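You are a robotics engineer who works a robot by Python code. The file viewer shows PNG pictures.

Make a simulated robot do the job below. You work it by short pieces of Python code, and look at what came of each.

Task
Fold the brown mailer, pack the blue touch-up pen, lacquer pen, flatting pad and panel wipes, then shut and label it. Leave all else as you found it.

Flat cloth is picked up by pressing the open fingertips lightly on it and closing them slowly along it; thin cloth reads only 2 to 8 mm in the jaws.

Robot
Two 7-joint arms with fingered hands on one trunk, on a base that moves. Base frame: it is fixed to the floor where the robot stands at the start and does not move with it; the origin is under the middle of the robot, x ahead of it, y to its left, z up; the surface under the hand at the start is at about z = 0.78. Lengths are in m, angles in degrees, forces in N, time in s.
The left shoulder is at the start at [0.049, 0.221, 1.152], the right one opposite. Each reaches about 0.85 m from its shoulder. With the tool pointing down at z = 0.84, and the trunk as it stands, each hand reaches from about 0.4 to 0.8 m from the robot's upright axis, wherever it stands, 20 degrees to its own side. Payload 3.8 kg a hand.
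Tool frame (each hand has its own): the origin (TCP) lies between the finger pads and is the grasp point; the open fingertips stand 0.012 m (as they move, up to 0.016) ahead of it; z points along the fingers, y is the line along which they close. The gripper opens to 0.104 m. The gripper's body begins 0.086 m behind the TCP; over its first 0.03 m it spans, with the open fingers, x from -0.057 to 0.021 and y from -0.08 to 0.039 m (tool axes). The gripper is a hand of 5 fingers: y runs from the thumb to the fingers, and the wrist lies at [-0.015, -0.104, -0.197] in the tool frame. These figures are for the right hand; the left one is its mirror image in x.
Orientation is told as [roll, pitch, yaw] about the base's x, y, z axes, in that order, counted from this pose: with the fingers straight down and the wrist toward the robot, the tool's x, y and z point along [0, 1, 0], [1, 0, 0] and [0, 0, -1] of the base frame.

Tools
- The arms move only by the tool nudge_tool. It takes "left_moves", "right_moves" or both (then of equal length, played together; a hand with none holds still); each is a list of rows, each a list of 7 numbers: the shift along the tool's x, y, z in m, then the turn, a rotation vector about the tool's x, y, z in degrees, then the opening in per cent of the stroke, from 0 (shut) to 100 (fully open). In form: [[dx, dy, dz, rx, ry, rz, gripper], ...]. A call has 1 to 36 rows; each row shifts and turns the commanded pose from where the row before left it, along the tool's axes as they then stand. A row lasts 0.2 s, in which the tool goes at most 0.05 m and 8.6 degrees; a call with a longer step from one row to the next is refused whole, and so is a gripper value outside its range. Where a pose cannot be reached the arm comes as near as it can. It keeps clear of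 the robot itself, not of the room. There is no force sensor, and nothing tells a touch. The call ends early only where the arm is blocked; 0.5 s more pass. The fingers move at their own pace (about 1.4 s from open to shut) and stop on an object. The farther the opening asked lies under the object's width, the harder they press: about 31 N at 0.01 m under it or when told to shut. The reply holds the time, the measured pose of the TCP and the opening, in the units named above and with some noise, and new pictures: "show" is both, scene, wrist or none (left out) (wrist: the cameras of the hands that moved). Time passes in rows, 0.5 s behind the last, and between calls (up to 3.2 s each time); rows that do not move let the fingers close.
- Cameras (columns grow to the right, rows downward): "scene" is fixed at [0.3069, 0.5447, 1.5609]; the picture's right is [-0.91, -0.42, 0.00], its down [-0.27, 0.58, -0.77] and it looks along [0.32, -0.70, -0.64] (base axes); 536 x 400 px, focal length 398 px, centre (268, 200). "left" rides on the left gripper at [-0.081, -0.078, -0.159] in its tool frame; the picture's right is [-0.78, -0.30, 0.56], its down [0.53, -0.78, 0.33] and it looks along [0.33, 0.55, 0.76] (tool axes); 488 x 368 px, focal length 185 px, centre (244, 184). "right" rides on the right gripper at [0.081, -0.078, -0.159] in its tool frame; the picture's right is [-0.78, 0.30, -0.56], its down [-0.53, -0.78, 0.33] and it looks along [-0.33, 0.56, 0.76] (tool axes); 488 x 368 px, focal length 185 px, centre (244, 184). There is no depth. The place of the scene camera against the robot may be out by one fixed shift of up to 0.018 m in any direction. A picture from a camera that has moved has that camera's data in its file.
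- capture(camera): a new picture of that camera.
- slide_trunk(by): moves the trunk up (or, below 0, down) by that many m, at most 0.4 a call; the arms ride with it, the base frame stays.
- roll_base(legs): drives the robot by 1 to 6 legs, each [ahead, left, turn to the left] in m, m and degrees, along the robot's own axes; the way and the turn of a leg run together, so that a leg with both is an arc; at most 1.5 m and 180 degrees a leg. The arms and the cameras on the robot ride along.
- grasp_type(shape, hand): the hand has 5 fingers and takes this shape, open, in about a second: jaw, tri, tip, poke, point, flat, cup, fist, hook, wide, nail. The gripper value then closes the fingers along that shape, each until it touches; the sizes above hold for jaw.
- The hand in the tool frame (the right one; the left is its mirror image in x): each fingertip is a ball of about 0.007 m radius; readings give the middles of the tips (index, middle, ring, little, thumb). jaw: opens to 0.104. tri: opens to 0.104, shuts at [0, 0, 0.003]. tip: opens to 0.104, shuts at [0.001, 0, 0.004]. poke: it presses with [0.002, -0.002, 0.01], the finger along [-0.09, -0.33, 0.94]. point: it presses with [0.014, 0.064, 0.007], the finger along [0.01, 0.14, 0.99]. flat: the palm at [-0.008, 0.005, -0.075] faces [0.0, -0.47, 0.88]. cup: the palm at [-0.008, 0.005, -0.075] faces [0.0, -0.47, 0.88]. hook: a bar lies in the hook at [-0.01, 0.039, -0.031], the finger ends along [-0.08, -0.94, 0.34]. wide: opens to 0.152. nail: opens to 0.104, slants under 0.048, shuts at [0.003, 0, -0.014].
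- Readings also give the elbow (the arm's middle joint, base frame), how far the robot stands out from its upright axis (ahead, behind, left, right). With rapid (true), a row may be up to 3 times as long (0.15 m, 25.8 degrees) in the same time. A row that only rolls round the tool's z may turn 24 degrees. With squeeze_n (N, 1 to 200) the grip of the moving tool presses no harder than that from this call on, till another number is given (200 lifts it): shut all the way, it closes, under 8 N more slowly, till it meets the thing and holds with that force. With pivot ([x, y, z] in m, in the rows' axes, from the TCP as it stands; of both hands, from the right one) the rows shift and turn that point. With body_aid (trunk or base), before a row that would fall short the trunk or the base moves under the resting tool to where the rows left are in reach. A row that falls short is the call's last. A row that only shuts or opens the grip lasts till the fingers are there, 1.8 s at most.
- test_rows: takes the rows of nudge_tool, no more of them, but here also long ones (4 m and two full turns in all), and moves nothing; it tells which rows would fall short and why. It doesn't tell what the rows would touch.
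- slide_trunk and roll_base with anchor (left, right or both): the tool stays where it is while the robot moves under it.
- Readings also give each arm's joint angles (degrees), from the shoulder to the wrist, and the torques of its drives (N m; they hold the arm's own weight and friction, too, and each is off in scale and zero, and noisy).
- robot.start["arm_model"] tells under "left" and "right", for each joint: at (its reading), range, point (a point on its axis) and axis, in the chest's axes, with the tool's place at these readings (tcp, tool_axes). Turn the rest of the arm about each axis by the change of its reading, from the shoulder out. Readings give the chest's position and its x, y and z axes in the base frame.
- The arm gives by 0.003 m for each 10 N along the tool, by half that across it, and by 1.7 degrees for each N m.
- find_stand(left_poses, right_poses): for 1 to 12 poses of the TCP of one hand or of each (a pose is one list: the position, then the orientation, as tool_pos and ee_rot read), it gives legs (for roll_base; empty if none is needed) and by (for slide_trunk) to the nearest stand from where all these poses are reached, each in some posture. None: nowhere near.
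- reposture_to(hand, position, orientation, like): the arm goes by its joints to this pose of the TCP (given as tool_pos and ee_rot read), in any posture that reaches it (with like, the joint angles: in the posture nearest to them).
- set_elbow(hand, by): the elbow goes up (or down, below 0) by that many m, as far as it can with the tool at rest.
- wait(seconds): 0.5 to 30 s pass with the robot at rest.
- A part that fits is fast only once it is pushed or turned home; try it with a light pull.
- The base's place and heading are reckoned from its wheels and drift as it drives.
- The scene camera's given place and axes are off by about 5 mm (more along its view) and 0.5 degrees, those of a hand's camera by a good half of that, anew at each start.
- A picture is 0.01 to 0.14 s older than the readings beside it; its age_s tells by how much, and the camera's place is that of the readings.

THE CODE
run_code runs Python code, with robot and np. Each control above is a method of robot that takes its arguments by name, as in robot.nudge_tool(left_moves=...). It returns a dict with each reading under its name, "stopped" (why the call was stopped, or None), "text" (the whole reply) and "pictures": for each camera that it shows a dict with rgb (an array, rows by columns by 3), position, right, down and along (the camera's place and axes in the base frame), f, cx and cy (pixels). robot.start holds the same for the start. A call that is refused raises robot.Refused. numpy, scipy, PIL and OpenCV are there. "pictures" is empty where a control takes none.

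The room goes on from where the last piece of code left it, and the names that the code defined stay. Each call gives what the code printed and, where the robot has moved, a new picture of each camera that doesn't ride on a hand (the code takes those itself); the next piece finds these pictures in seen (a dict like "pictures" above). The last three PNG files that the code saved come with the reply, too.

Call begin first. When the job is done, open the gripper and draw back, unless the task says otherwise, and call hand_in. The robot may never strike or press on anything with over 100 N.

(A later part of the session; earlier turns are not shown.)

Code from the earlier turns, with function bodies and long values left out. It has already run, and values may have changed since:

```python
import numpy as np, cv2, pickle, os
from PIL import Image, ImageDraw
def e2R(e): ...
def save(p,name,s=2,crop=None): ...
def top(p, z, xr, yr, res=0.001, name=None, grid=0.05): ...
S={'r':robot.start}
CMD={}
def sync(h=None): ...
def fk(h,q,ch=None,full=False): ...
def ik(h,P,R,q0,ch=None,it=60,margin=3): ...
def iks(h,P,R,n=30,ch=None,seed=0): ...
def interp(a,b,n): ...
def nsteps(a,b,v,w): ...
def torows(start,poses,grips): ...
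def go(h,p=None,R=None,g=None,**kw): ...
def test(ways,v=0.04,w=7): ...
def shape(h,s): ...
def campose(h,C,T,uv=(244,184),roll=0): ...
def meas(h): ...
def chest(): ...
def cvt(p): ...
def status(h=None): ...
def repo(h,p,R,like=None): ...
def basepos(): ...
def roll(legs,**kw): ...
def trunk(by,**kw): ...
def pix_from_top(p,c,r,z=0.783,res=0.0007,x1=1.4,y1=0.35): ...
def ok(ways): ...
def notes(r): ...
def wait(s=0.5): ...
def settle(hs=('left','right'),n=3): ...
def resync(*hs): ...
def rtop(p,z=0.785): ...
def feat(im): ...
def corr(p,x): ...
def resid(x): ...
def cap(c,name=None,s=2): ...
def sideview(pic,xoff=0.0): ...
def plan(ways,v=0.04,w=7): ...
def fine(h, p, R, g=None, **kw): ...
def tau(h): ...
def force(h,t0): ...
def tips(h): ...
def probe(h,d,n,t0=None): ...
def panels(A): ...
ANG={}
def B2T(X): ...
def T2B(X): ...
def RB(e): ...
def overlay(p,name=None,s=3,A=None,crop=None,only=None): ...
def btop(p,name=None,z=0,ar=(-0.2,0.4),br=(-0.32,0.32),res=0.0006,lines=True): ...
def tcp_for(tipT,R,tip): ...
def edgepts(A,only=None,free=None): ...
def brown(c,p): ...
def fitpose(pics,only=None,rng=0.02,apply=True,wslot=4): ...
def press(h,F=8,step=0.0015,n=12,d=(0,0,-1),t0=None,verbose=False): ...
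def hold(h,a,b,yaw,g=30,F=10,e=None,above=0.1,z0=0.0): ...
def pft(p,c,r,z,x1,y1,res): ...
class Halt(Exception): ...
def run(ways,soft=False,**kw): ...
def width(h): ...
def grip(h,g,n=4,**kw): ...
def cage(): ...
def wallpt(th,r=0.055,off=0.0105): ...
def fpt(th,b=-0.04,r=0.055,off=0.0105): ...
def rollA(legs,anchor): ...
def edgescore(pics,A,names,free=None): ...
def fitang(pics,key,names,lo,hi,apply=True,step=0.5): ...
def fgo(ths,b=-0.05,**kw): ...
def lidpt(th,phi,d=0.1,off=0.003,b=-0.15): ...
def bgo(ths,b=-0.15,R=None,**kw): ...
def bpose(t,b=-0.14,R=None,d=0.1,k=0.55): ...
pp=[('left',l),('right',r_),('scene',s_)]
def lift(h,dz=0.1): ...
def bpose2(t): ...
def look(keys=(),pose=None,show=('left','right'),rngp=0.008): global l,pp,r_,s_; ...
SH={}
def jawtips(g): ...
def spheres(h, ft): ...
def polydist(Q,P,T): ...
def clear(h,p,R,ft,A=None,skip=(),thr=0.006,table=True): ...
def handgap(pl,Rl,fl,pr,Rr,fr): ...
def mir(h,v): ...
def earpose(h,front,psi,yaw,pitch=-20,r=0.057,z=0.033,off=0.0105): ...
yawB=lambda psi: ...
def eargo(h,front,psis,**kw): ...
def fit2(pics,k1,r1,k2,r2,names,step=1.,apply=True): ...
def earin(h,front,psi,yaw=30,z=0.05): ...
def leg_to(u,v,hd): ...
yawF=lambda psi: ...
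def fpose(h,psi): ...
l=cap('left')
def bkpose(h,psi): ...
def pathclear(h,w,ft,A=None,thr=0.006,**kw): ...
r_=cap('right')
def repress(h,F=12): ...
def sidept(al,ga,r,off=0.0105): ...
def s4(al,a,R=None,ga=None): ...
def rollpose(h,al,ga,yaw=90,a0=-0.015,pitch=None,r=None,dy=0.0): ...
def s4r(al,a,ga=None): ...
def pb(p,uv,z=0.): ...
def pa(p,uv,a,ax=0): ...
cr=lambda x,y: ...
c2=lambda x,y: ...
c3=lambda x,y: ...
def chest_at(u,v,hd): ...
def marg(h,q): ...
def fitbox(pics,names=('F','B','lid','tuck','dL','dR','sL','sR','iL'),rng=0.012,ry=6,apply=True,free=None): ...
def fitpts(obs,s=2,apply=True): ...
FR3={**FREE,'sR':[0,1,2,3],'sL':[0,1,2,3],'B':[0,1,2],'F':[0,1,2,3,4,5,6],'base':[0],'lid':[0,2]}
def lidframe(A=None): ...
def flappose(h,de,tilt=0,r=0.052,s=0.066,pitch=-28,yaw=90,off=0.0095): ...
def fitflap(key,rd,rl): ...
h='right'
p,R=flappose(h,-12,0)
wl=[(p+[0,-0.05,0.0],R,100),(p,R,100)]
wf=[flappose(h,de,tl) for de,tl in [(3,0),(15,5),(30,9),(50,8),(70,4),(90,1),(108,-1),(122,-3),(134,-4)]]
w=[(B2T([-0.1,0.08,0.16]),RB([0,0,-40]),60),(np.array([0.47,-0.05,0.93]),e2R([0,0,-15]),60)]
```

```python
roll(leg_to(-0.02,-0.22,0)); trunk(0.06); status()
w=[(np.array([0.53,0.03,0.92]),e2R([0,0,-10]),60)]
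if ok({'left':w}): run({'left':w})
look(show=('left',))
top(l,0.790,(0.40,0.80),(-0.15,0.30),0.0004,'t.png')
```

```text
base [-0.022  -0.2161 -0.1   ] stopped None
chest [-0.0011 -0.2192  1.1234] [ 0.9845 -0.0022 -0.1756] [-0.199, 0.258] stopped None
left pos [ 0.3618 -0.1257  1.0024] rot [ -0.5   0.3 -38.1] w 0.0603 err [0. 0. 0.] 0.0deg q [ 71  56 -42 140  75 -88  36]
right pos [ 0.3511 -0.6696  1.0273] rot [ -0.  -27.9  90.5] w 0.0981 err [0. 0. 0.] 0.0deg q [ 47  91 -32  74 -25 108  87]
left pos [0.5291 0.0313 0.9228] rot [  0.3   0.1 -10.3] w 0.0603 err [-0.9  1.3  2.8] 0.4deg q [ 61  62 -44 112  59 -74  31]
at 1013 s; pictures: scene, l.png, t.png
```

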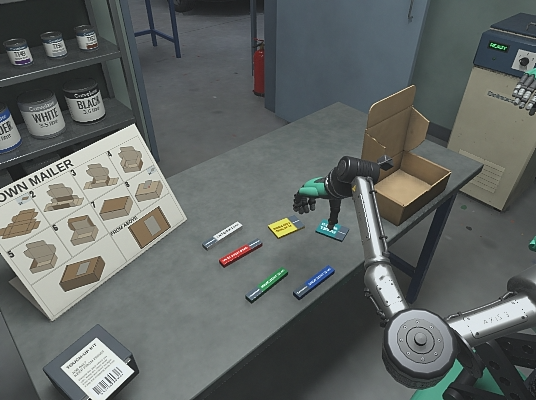

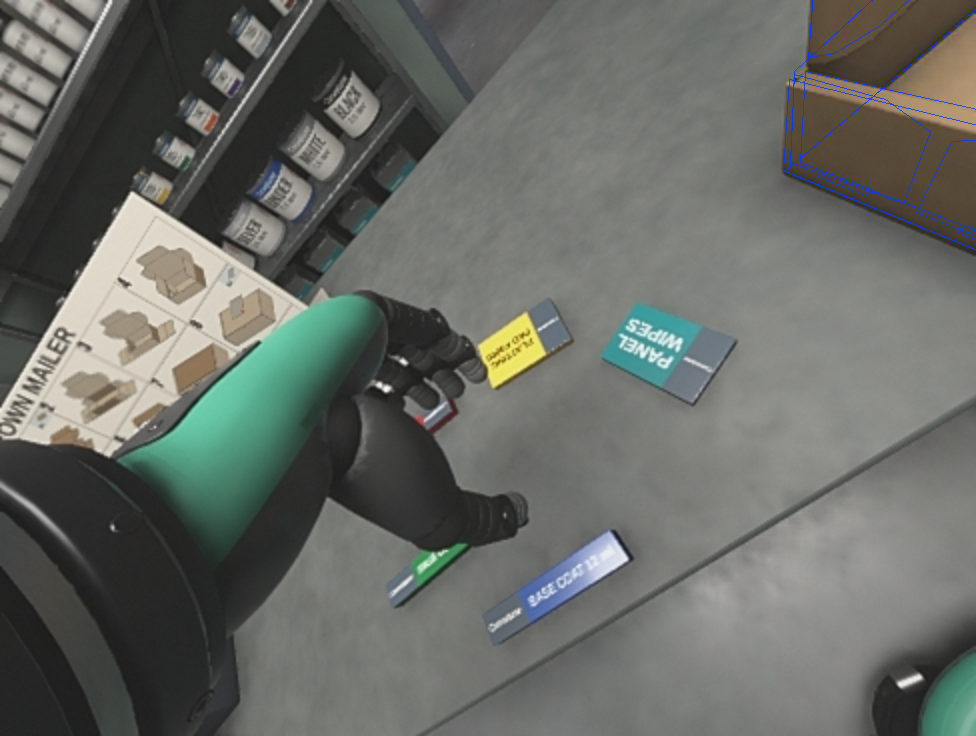

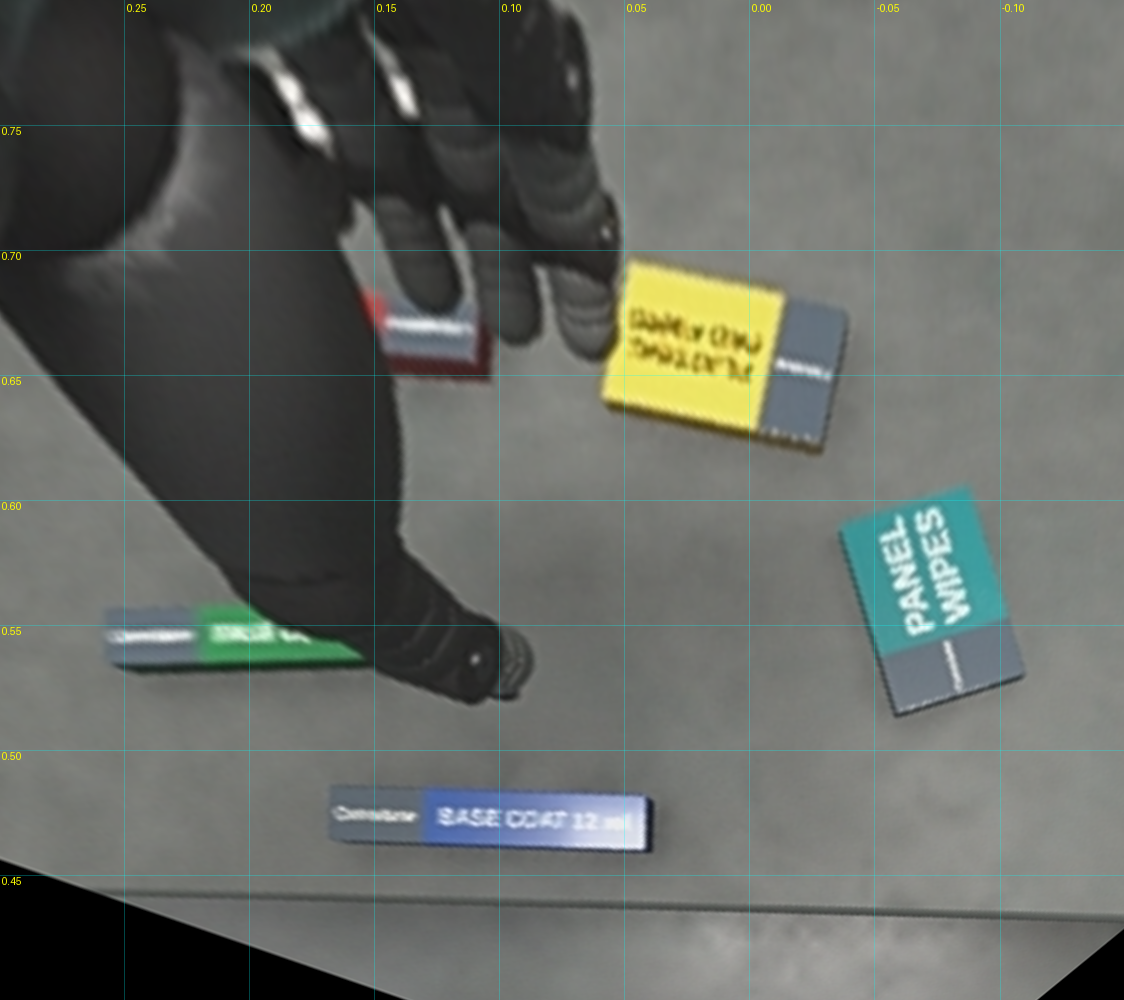

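```python
h='left'; l1=l
w=[(np.array([0.655,0.035,0.84]),e2R([0,0,-11]),72)]
if ok({h:w}): fine(h,*w[0])
l=cap('left'); save(l,'l.png',4,crop=(180,60,440,300))
top(l,0.787,(0.60,0.72),(-0.06,0.08),0.00015,'t.png',grid=0.01)
print(l['position']); print({k:np.round(v[[0,1,2,4]]*1000).tolist() for k,v in SH.items()})
```

```text
left at [0.6554 0.0369 0.8415] [  0.3   0.  -11. ] err [0.4 1.9 1.5] q [ 66  41 -49  76  53 -63  14]
[ 0.5609 -0.0293  0.9933]
{('jaw', 100): [[5.0, 59.0, 3.0], [-11.0, 58.0, 4.0], [-28.0, 60.0, -0.0], [0.0, -58.0, 1.0]], ('jaw', 40): [[6.0, 28.0, 4.0], [-11.0, 27.0, 4.0], [-28.0, 28.0, 2.0], [-0.0, -28.0, 4.0]], ('jaw', 0): [[6.0, 7.0, 4.0], [-11.0, 7.0, 4.0], [-27.0, 8.0, 0.0], [0.0, -8.0, 3.0]], ('nail', 40): [[0.0, 27.0, -14.0], [-9.0, -4.0, -47.0], [-24.0, -8.0, -55.0], [1.0, -29.0, -15.0]], ('nail', 0): [[4.0, 3.0, -14.0], [-8.0, -4.0, -53.0], [-25.0, -7.0, -61.0], [4.0, -6.0, -15.0]], ('poke', 100): [[2.0, 1.0, 3.0], [-9.0, -4.0, -47.0], [-26.0, -7.0, -56.0], [7.0, -3.0, -41.0]], ('point', 100): [[15.0, 63.0, -0.0], [-10.0, -6.0, -58.0], [-25.0, -10.0, -62.0], [18.0, 30.0, -28.0]], ('flat', 100): [[12.0, 96.0, -25.0], [-11.0, 106.0, -20.0], [-34.0, 97.0, -24.0], [41.0, 57.0, -47.0]], ('hook', 100): [[8.0, 34.0, -18.0], [-10.0, 38.0, -10.0], [-28.0, 32.0, -14.0], [49.0, 48.0, -41.0]], ('wide', 100): [[6.0, 83.0, -14.0], [-12.0, 83.0, -13.0], [-28.0, 84.0, -17.0], [-0.0, -84.0, -15.0]], ('tip', 30): [[-0.0, 22.0, 4.0], [-9.0, -3.0, -47.0], [-25.0, -7.0, -55.0], [-0.0, -24.0, 2.0]], ('fist', 100): [[7.0, -5.0, -57.0], [-10.0, -7.0, -58.0], [-25.0, -11.0, -63.0], [20.0, 18.0, -20.0]]}
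at 1016 s; pictures: scene, l.png, t.png
```

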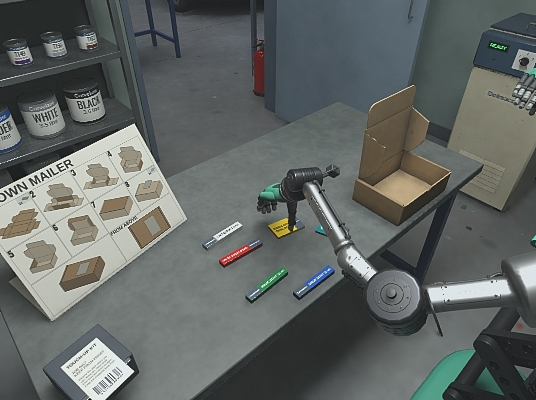

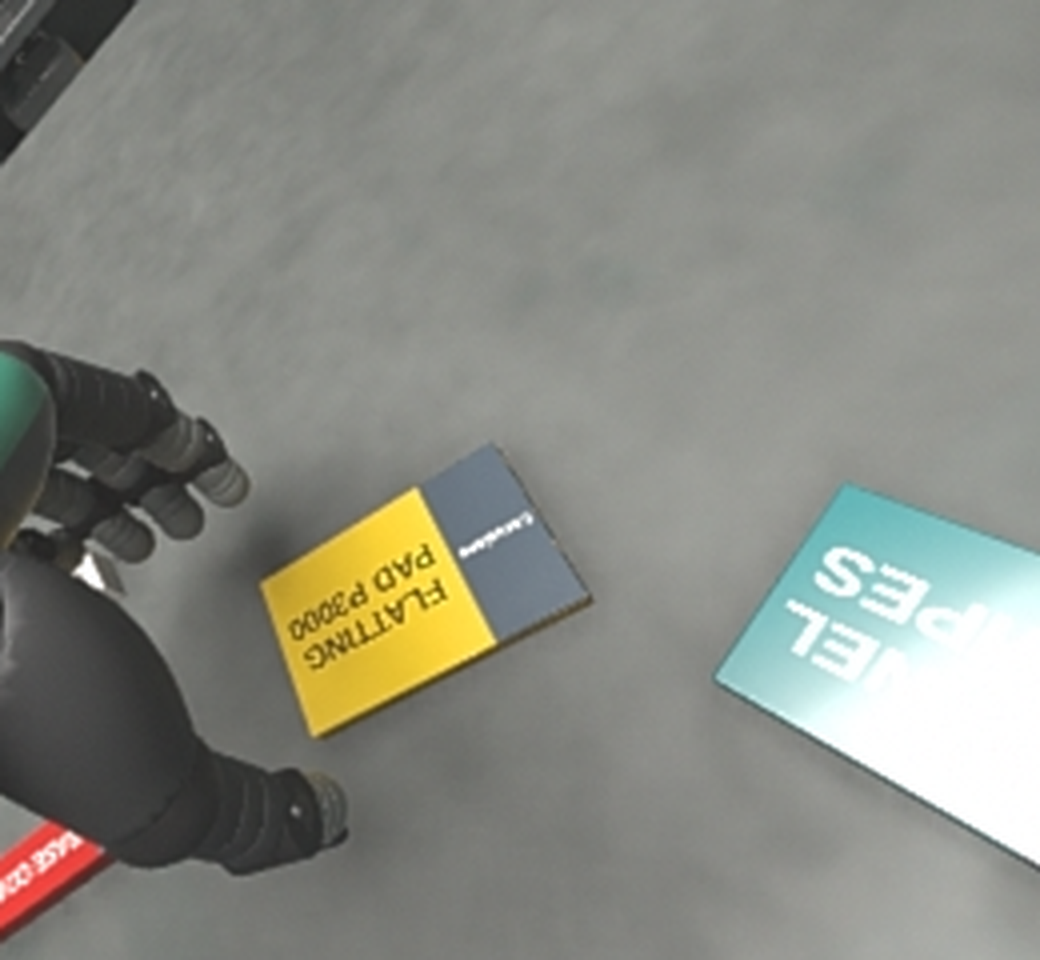

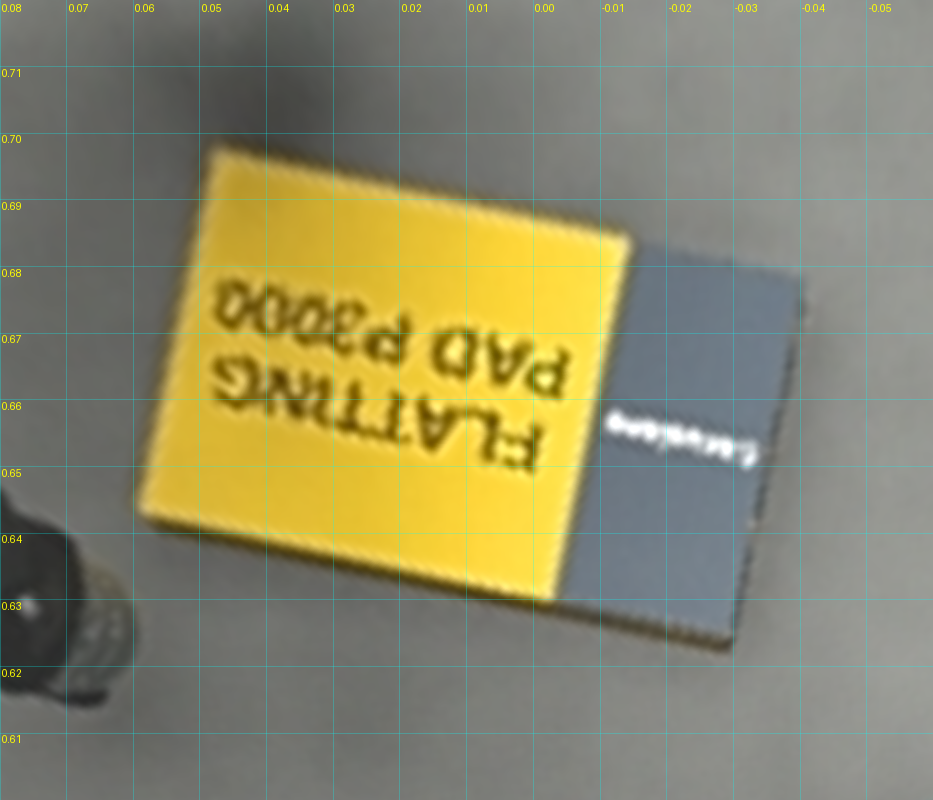

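```python
go(h,CMD[h][0]+[0,0,0.02],quiet=True)
shape(h,'nail'); wait(1); sync(h)
for g in [80,66,55,45,66]:
    go(h,None,None,g,quiet=True); wait(0.5); print(g,width(h),np.round(np.array(S['r']['left_fingertips'])[[0,4]]*1000,1).tolist())
    if g in (55,66): save(cap('left'),'n%d.png'%g,6,crop=(150,130,300,290))
```

```text
80 0.0842 [[0.2, 47.3, 4.1], [-0.1, -49.6, 2.7]]
66 0.0693 [[-0.2, 41.3, 2.1], [-0.2, -41.9, 1.4]]
55 0.0571 [[0.0, 35.2, -7.0], [0.2, -36.2, -7.8]]
45 0.0462 [[-1.0, 30.4, -13.9], [-1.2, -30.6, -14.5]]
66 0.0694 [[-0.7, 40.9, 1.9], [1.0, -42.4, 1.0]]
at 1027 s; pictures: scene, n55.png, n66.png
```

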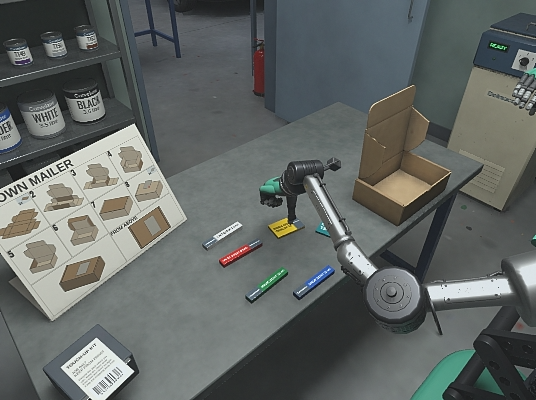

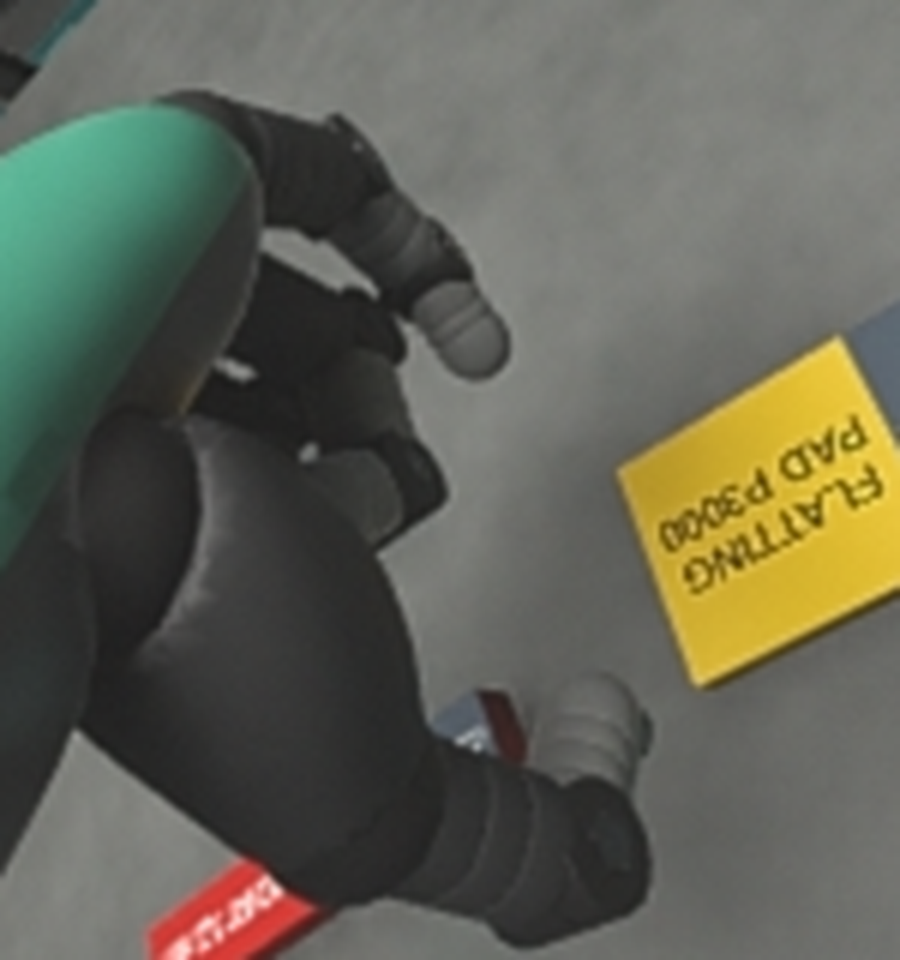

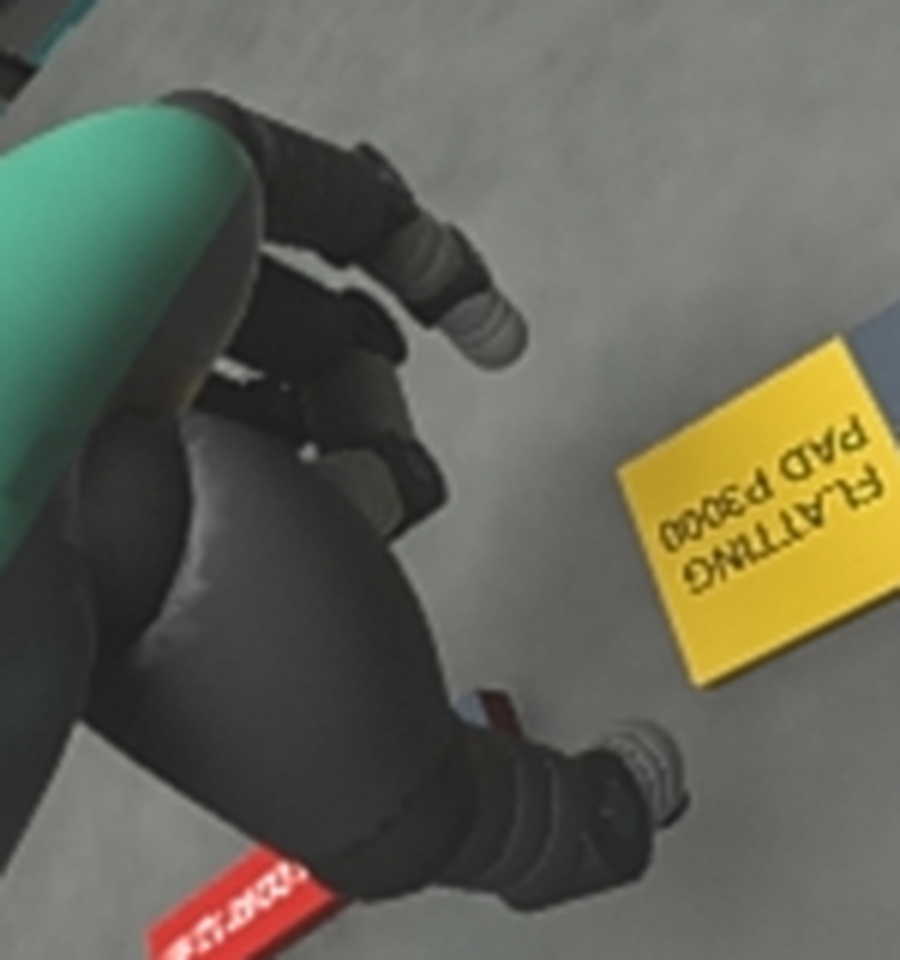

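```python
shape(h,'jaw'); wait(1); sync(h)
R=e2R([0,0,-2])
w=[(np.array([0.50,0.07,0.87]),R,45),(np.array([0.4735,0.100,0.835]),R,45)]
if ok({h:w}): run({h:w},quiet=True); fine(h,*w[1])
l=cap('left')
def marks(p,z,xr,yr,res,pts,name='t.png',grid=0.01):
    im=top(p,z,xr,yr,res,None,grid); d=ImageDraw.Draw(im,'RGBA')
    for X in pts:
        c,r=(yr[1]-X[1])/res,(xr[1]-X[0])/res; k=0.007/res; d.ellipse([c-k,r-k,c+k,r+k],outline=(255,0,255,255))
    im.save(name)
marks(l,0.793,(0.41,0.57),(0.02,0.20),0.0002,tips(h))
```

```text
left at [0.474  0.1009 0.8365] [-0.1  0.  -2.2] err [0.5 0.9 1.5] q [ 41  81 -43 120  54 -54  43]
at 1032 s; pictures: scene, t.png
```

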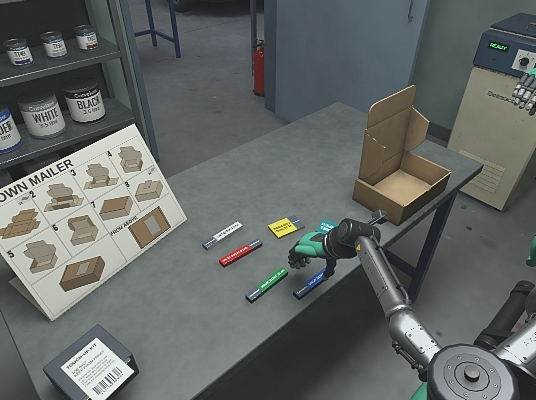

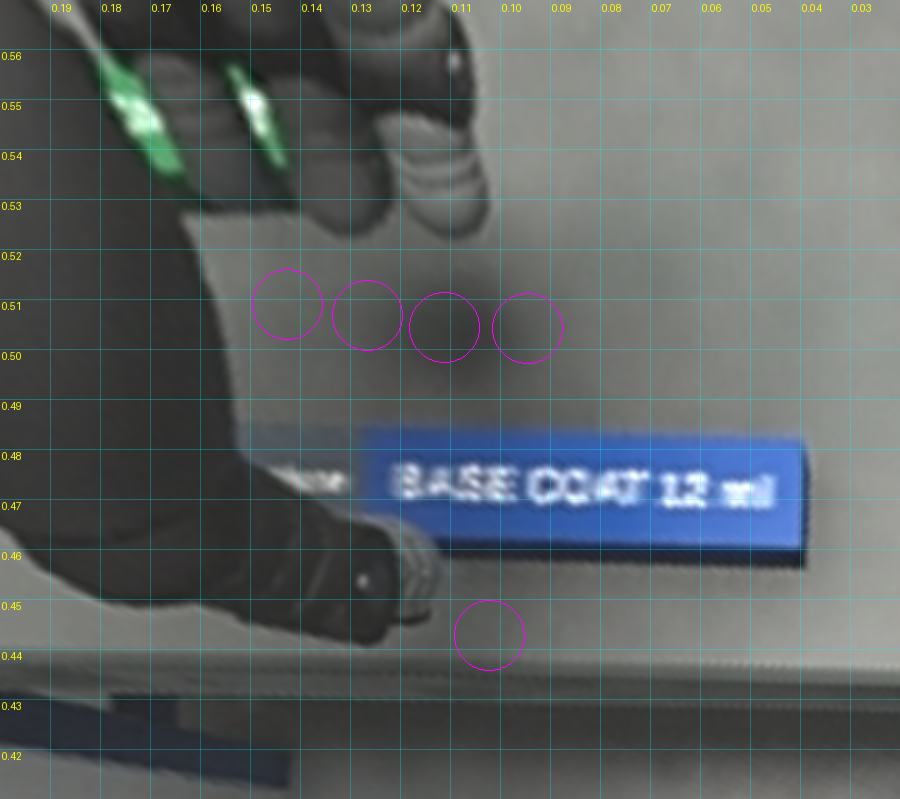

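```python
fine(h,np.array([0.473,0.100,0.805]),R,45)
go(h,[0.473,0.100,0.793],v=0.006,quiet=True)
grip(h,0,squeeze_n=10)
go(h,CMD[h][0]+[0,0,0.022],v=0.008,quiet=True)
save(cap('left'),'a.png',2)
if width(h)>0.015:
    go(h,[0.50,0.03,0.815],e2R([0,0,0]),v=0.025,quiet=True); go(h,[0.555,0.03,0.815],v=0.025,quiet=True)
    go(h,[0.555,0.03,0.7935],v=0.006); print(width(h))
    go(h,None,None,42,quiet=True); wait(0.5)
    go(h,CMD[h][0]+[0,0,0.04],v=0.015,quiet=True)
    go(h,[0.60,0.03,0.85],quiet=True)
l=cap('left'); top(l,0.793,(0.48,0.72),(-0.14,0.14),0.0003,'t.png',grid=0.02)
```

```text
left at [0.4727 0.0989 0.8051] [-0.1  0.  -2.2] err [-0.3 -1.1  0.1] q [ 38  80 -44 118  49 -51  44]
left width 0.016 [ -7.2  13.3   4.   10.5  12.6   3.9  -0.9 -17.7   3.4]
left pos [0.5562 0.0319 0.7919] rot [-0.   0.3 -0. ] w 0.0153 err [ 1.2  1.9 -1.6] 0.3deg q [ 50  54 -49 102  39 -64  42]
0.0153
at 1046 s; pictures: scene, a.png, t.png
```

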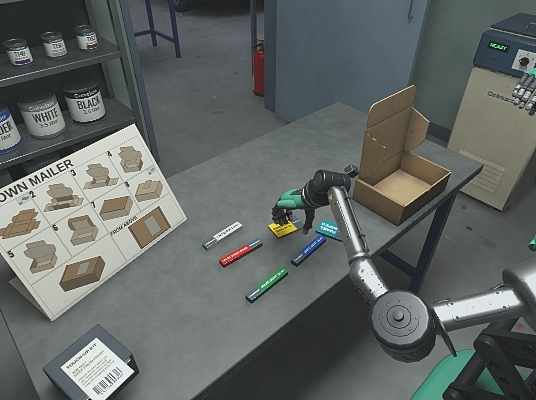

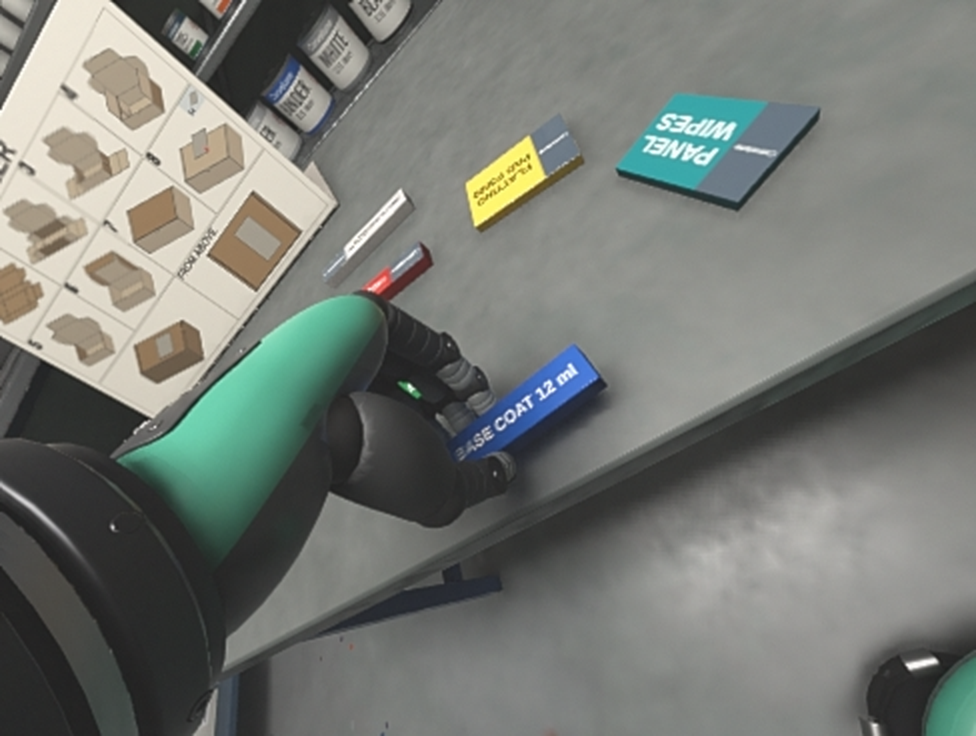

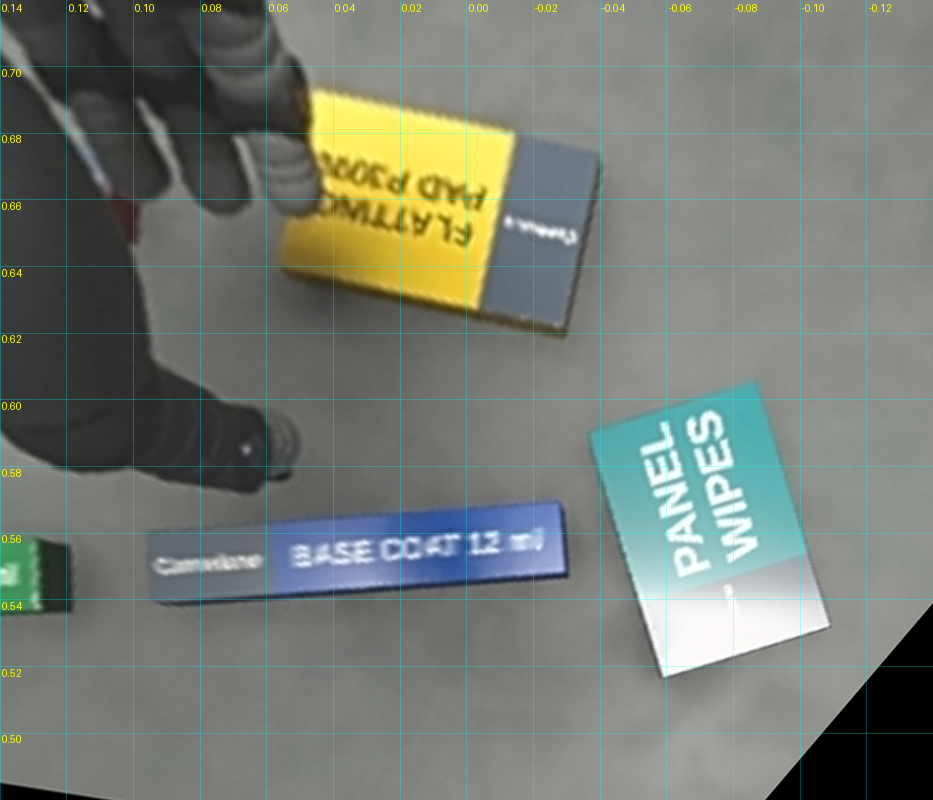

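```python
R=e2R([0,-1,-11.7])
P=np.array([0.6610,0.0065,0.803])
go(h,P+[0,0,0.03],R,68,quiet=True); fine(h,P,R,68)
l=cap('left'); marks(l,0.787,(0.60,0.72),(-0.06,0.08),0.0002,tips(h),'a.png')
go(h,CMD[h][0]*[1,1,0]+[0,0,0.796],v=0.004,quiet=True)
press(h,4,0.001,n=8,verbose=True)
print(np.round(tips(h)[:,2],4))
grip(h,0,squeeze_n=5,n=6)
print(np.round(tips(h)[:,2],4))
zp=CMD[h][0][2]
go(h,CMD[h][0]+[0,0,0.012],v=0.004,quiet=True); print(width(h))
save(cap('left'),'b.png',4,crop=(160,110,380,310))
```

```text
left at [0.6609 0.0058 0.8031] [  0.   -1.1 -11.8] err [-0.1 -0.7  0.1] q [ 63  37 -50  73  49 -58  15]
[0.6609 0.0058 0.795 ] [-0.7 -0.1  0.4]
[0.6609 0.0058 0.794 ] [ 0.4 -0.1 -0.7]
[0.6609 0.0058 0.793 ] [-0.5  0.1  0.6]
[0.6609 0.0058 0.792 ] [ 0.2 -0.1 -0.4]
[0.6609 0.0058 0.791 ] [-0.1 -0.2 -0.3]
[0.6609 0.0058 0.79  ] [-0.9 -0.  -1.5]
[0.6609 0.0058 0.789 ] [ 0.3 -0.5 -2.6]
[0.6609 0.0058 0.788 ] [-0.2 -0.9 -4.1]
left pressed cmd [0.6609 0.0058 0.788 ] meas [0.6605 0.0076 0.7926] F [-0.2 -0.9 -4.1] steps 8
[0.7892 0.7894 0.793  0.8055 0.7892]
left width 0.0496 [ -5.9  27.5   3.2  11.5  28.4   3.3   0.1 -38.2   2.2]
[0.7894 0.7893 0.7931 0.8045 0.7895]
0.0496
at 1057 s; pictures: scene, a.png, b.png
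```

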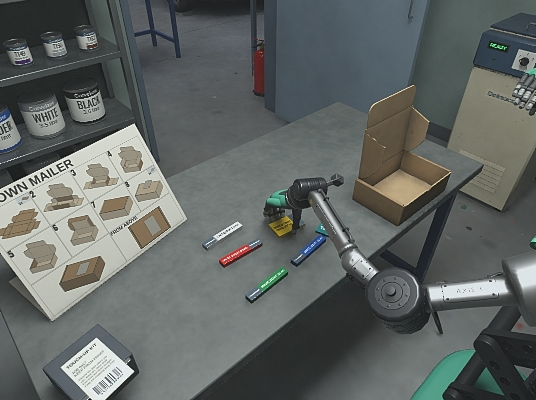

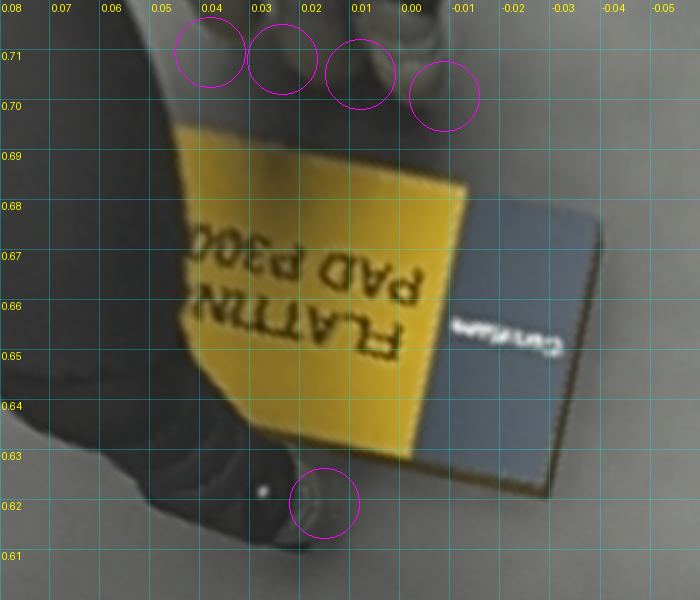

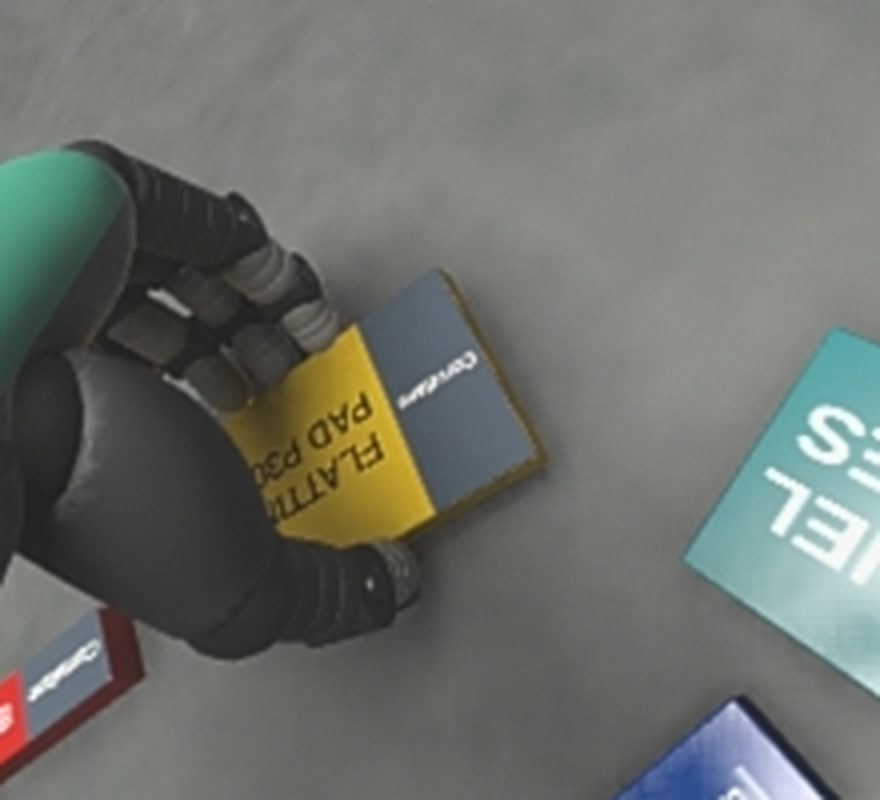

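```python
R2=e2R([0,-1,3])
run({h:[([0.661,0.006,0.814],R,None),([0.559,0.030,0.814],R2,None)]},v=0.025,quiet=True)
print(width(h))
go(h,[0.559,0.030,0.806],v=0.004); print(width(h))
save(cap('left'),'a.png',4,crop=(160,110,380,310))
go(h,None,None,68,quiet=True); wait(0.5)
l=cap('left'); marks(l,0.802,(0.49,0.63),(-0.05,0.10),0.0002,tips(h),'t.png'); save(cap('scene'),'s.png',8,crop=(260,190,370,290))
```

```text
0.0481
left pos [0.5589 0.0314 0.8071] rot [ 0.  -1.   2.9] w 0.0488 err [-0.1  1.4  1.1] 0.1deg q [ 51  54 -48 104  38 -67  46]
0.0488
at 1061 s; pictures: scene, a.png, t.png, s.png
```

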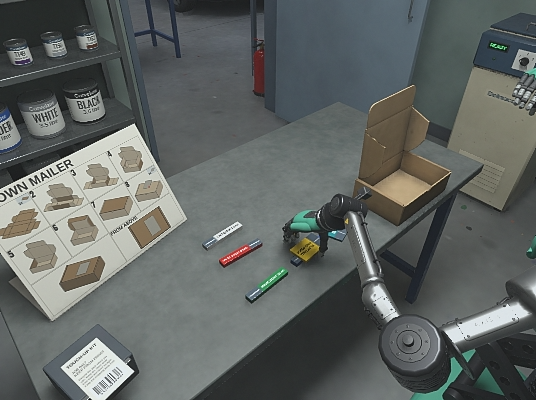

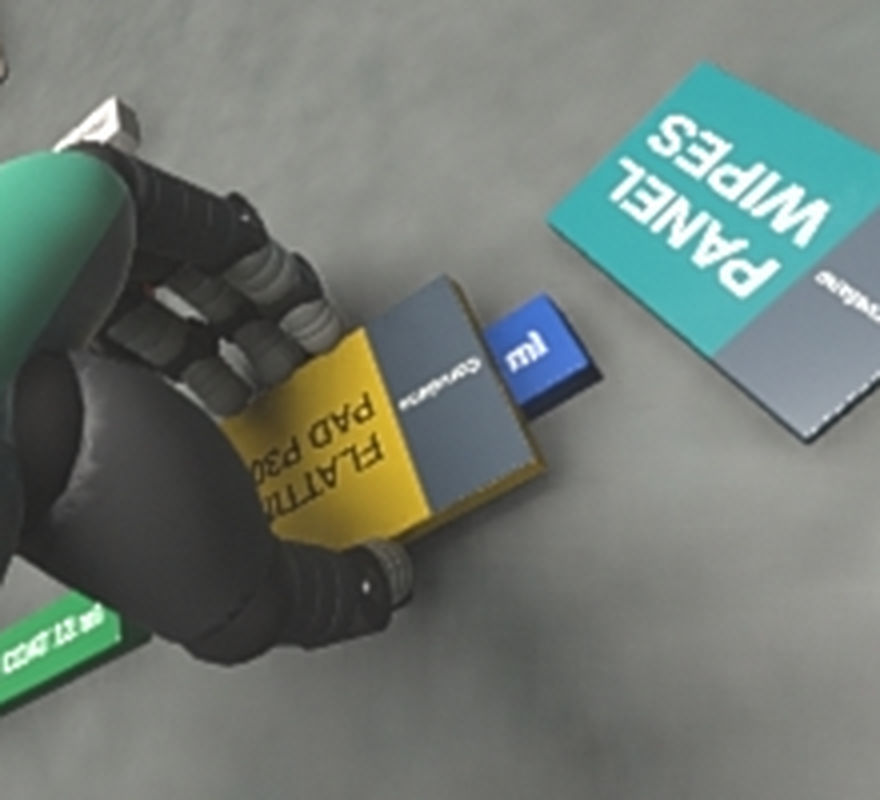

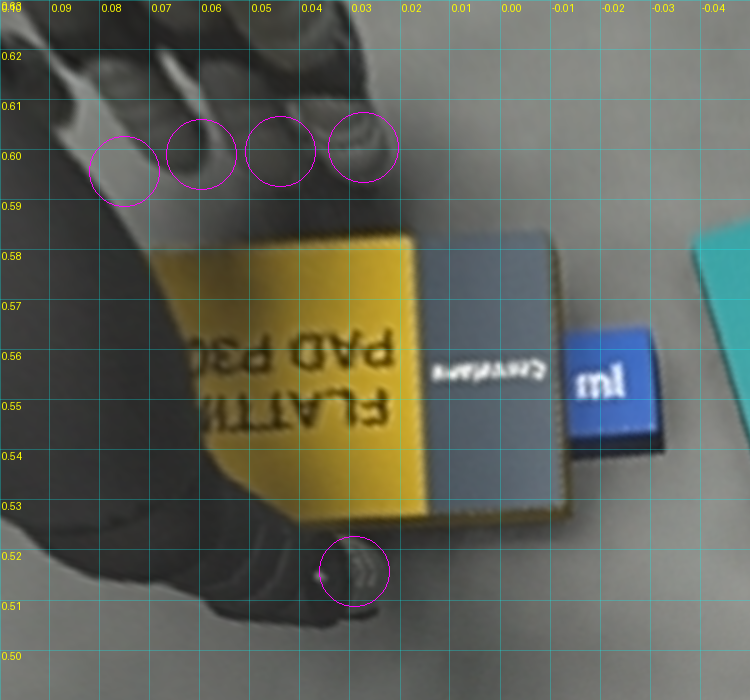

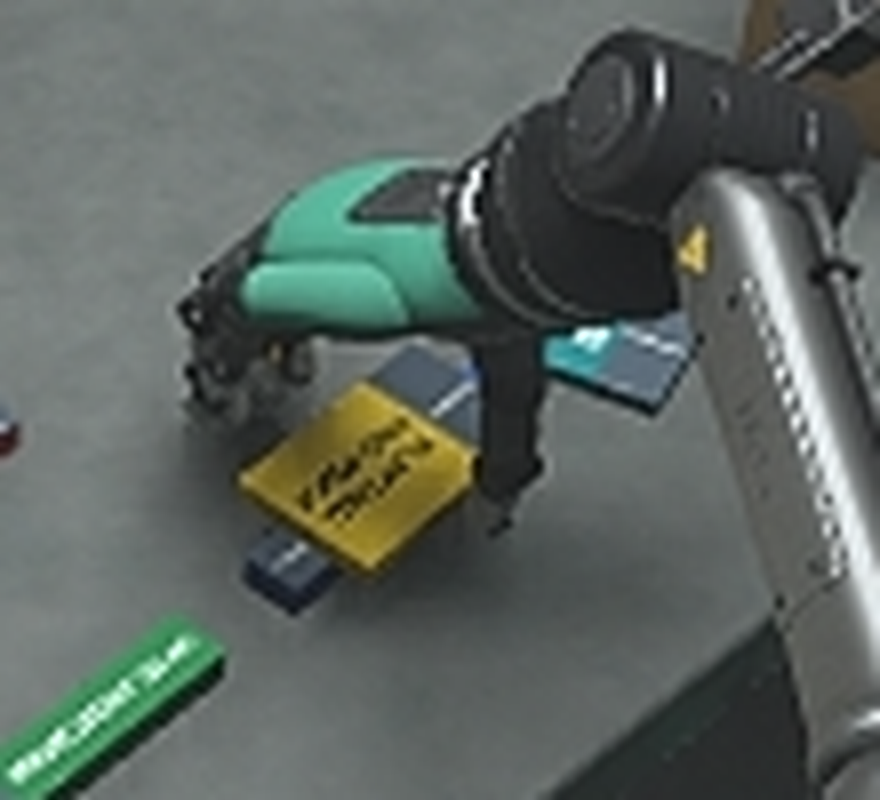

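```python
go(h,CMD[h][0]+[0,0,0.03],quiet=True)
rollA(leg_to(0.03,-0.33,0)[:1],'left')
R=e2R([0,0,3])
l=cap('left'); marks(l,0.802,(0.49,0.63),(-0.05,0.10),0.0002,tips(h),'t.png'); status()
pp=[('left',l)]; overlay(l,'l.png',2)
```

```text
left moved [ 1.2  2.6 -0.3]
base [ 0.0349 -0.3308 -0.1   ] stopped None []
left pos [0.5599 0.0351 0.8357] rot [-0.1 -0.9  2.9] w 0.0706 err [0. 0. 0.] 0.0deg q [ 42  79 -42 111  55 -54  40]
right pos [ 0.4041 -0.7813  1.0281] rot [ -0.1 -28.   90.7] w 0.0981 err [0. 0. 0.] 0.0deg q [ 47  91 -32  74 -25 108  87]
at 1065 s; pictures: scene, t.png, l.png
```

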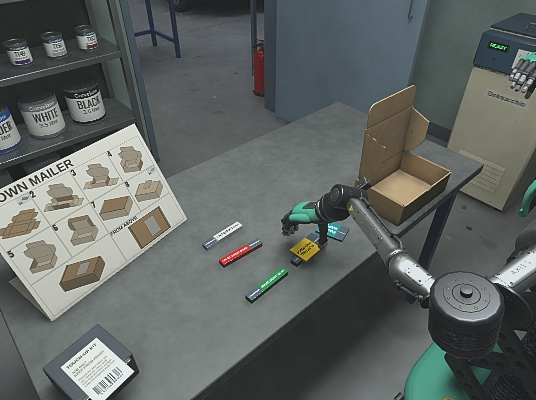

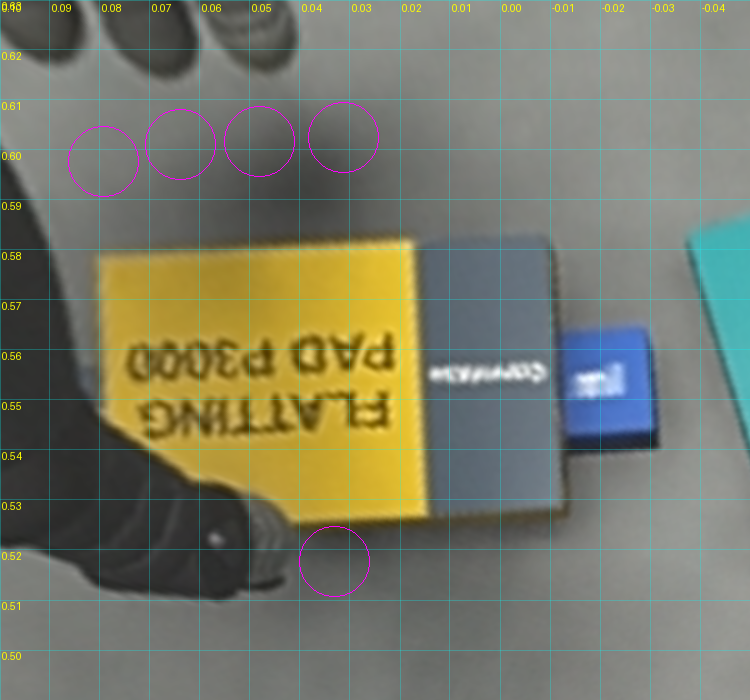

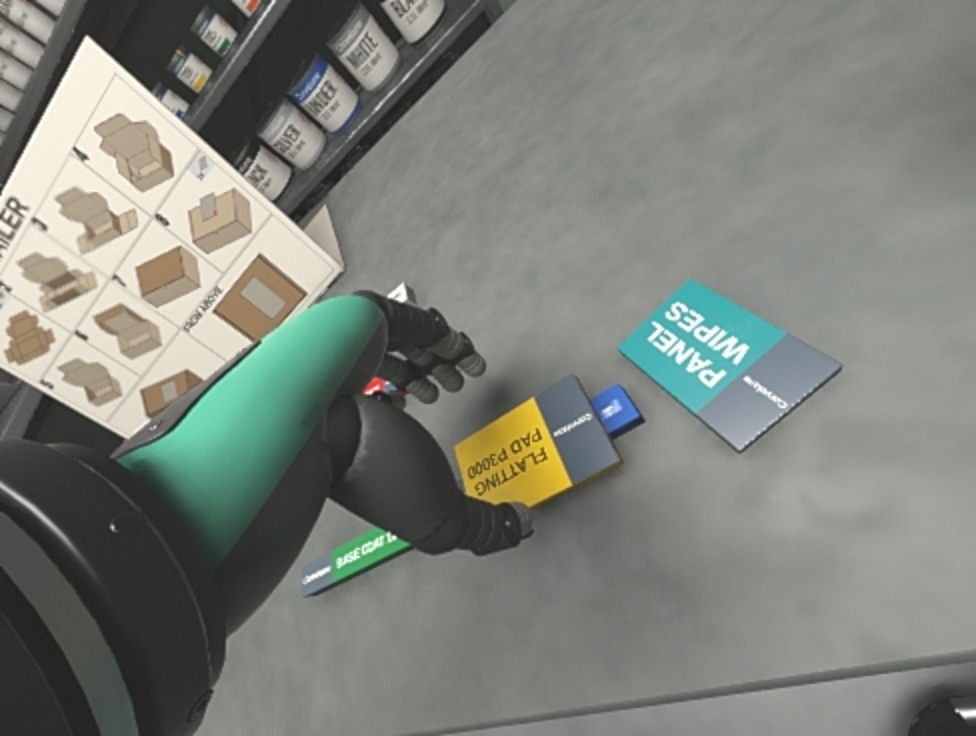

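```python
R=RB([0,0,0])
w=[(np.array([0.53,0.0,0.895]),R,68),(B2T([-0.075,0.24,0.115]),R,68),(B2T([-0.075,0.03,0.115]),R,68)]
print(pathclear(h,w,jawtips(68),thr=0.01))
if ok({h:w}): run({h:w})
look(show=())
fitbox([('left',l),('right',r_)],names=('F','B','sR','sL','lid','dR'),rng=0.01,ry=2,free=FR3)
overlay(l,'l.png',2)
for b in [-0.046,0.045]:
    for a in [-0.008,0,0.008]:
        print(a,b,sum([clear(h,B2T([a,b,z]),R,jawtips(66),thr=0.006) for z in [0.115,0.08,0.05,0.02]],[]))
```

```text
True
left pos [ 0.4509 -0.3228  0.8998] rot [ 0.4  0.1 -1.7] w 0.0706 err [ 1.3 -2.9  0.5] 0.4deg q [  62   26  -63  129   28 -110   72]
[(np.float64(1.3), array([-1.2, -1. , -0.2])), (np.float64(1.3), array([-1.2, -1. , -0.2])), (np.float64(1.3), array([-1.3, -1. , -0.2])), (np.float64(1.3), array([-1.2, -1. , -0.2]))]
{'c': array([ 0.5224, -0.3532,  0.7843]), 'yaw': np.float64(-1.9498671107235144)}
-0.008 -0.046 []
0 -0.046 []
0.008 -0.046 []
-0.008 0.045 []
0 0.045 []
0.008 0.045 []
at 1068 s; pictures: scene, l.png
```

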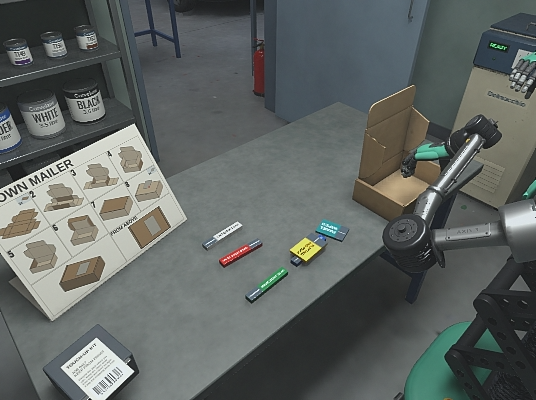

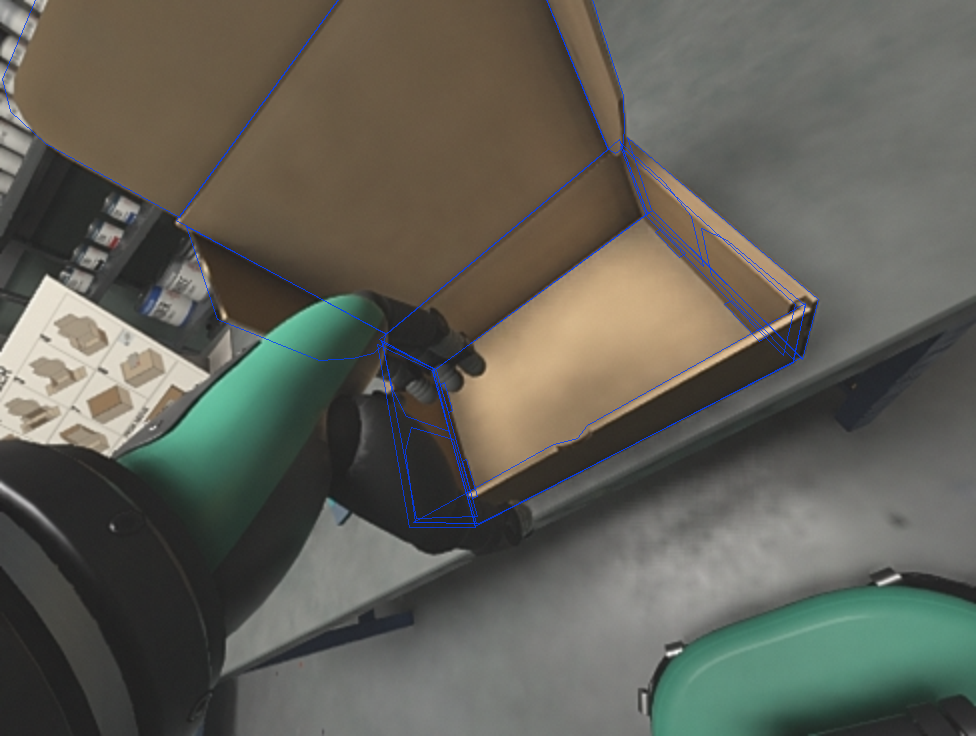

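```python
Rt=RB([0,0,-10]); Rb=RB([0,0,0])
def route(b,a=0.0,g=None): return [(np.array([0.53,-0.02,0.895]),Rt,g),(B2T([-0.06,0.22,0.112]),Rt,g),(B2T([-0.06,0.03,0.112]),Rt,g),(B2T([a,b,0.108]),Rb,g),(B2T([a,b,0.03]),Rb,g)]
rt=route(-0.048)
R=e2R([0,0,2.5]); P=np.array([0.5545,0.0305,0.8015])
run({h:[rt[2],rt[1],rt[0],(P+[0,0,0.03],R,68)]},quiet=True)
print(pathclear(h,rt,jawtips(52),thr=0.008),ok({h:rt}))
fine(h,P+[0,0,0.012],R,68); go(h,P,v=0.004); print(np.round(tips(h)[:,2],4))
grip(h,0,squeeze_n=8,n=5)
go(h,CMD[h][0]+[0,0,0.01],v=0.004,quiet=True); a=cap('left'); w0=width(h); wait(6); b=cap('left'); print(w0,width(h),np.round(tips(h)[:,2],4))
Image.fromarray(np.hstack([np.array(save(x,'a.png',4,crop=(160,110,380,310))) for x in (a,b)])).save('a.png')
```

```text
True True
left at [0.5555 0.0307 0.8132] [-0.3  0.1  2.8] err [ 1.   0.2 -0.3] q [ 42  78 -44 110  53 -52  41]
left pos [0.5551 0.0309 0.8025] rot [-0.3  0.1  2.9] w 0.0706 err [0.6 0.4 1. ] 0.1deg q [ 41  78 -44 110  52 -51  41]
[0.7985 0.7986 0.8024 0.814  0.7997]
left width 0.0494 [ -6.6  32.2   3.8  11.4  31.7   4.1  -1.4 -33.5   2.9]
0.0494 0.0496 [0.8082 0.8083 0.8117 0.8254 0.8099]
at 1083 s; pictures: scene, a.png
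```

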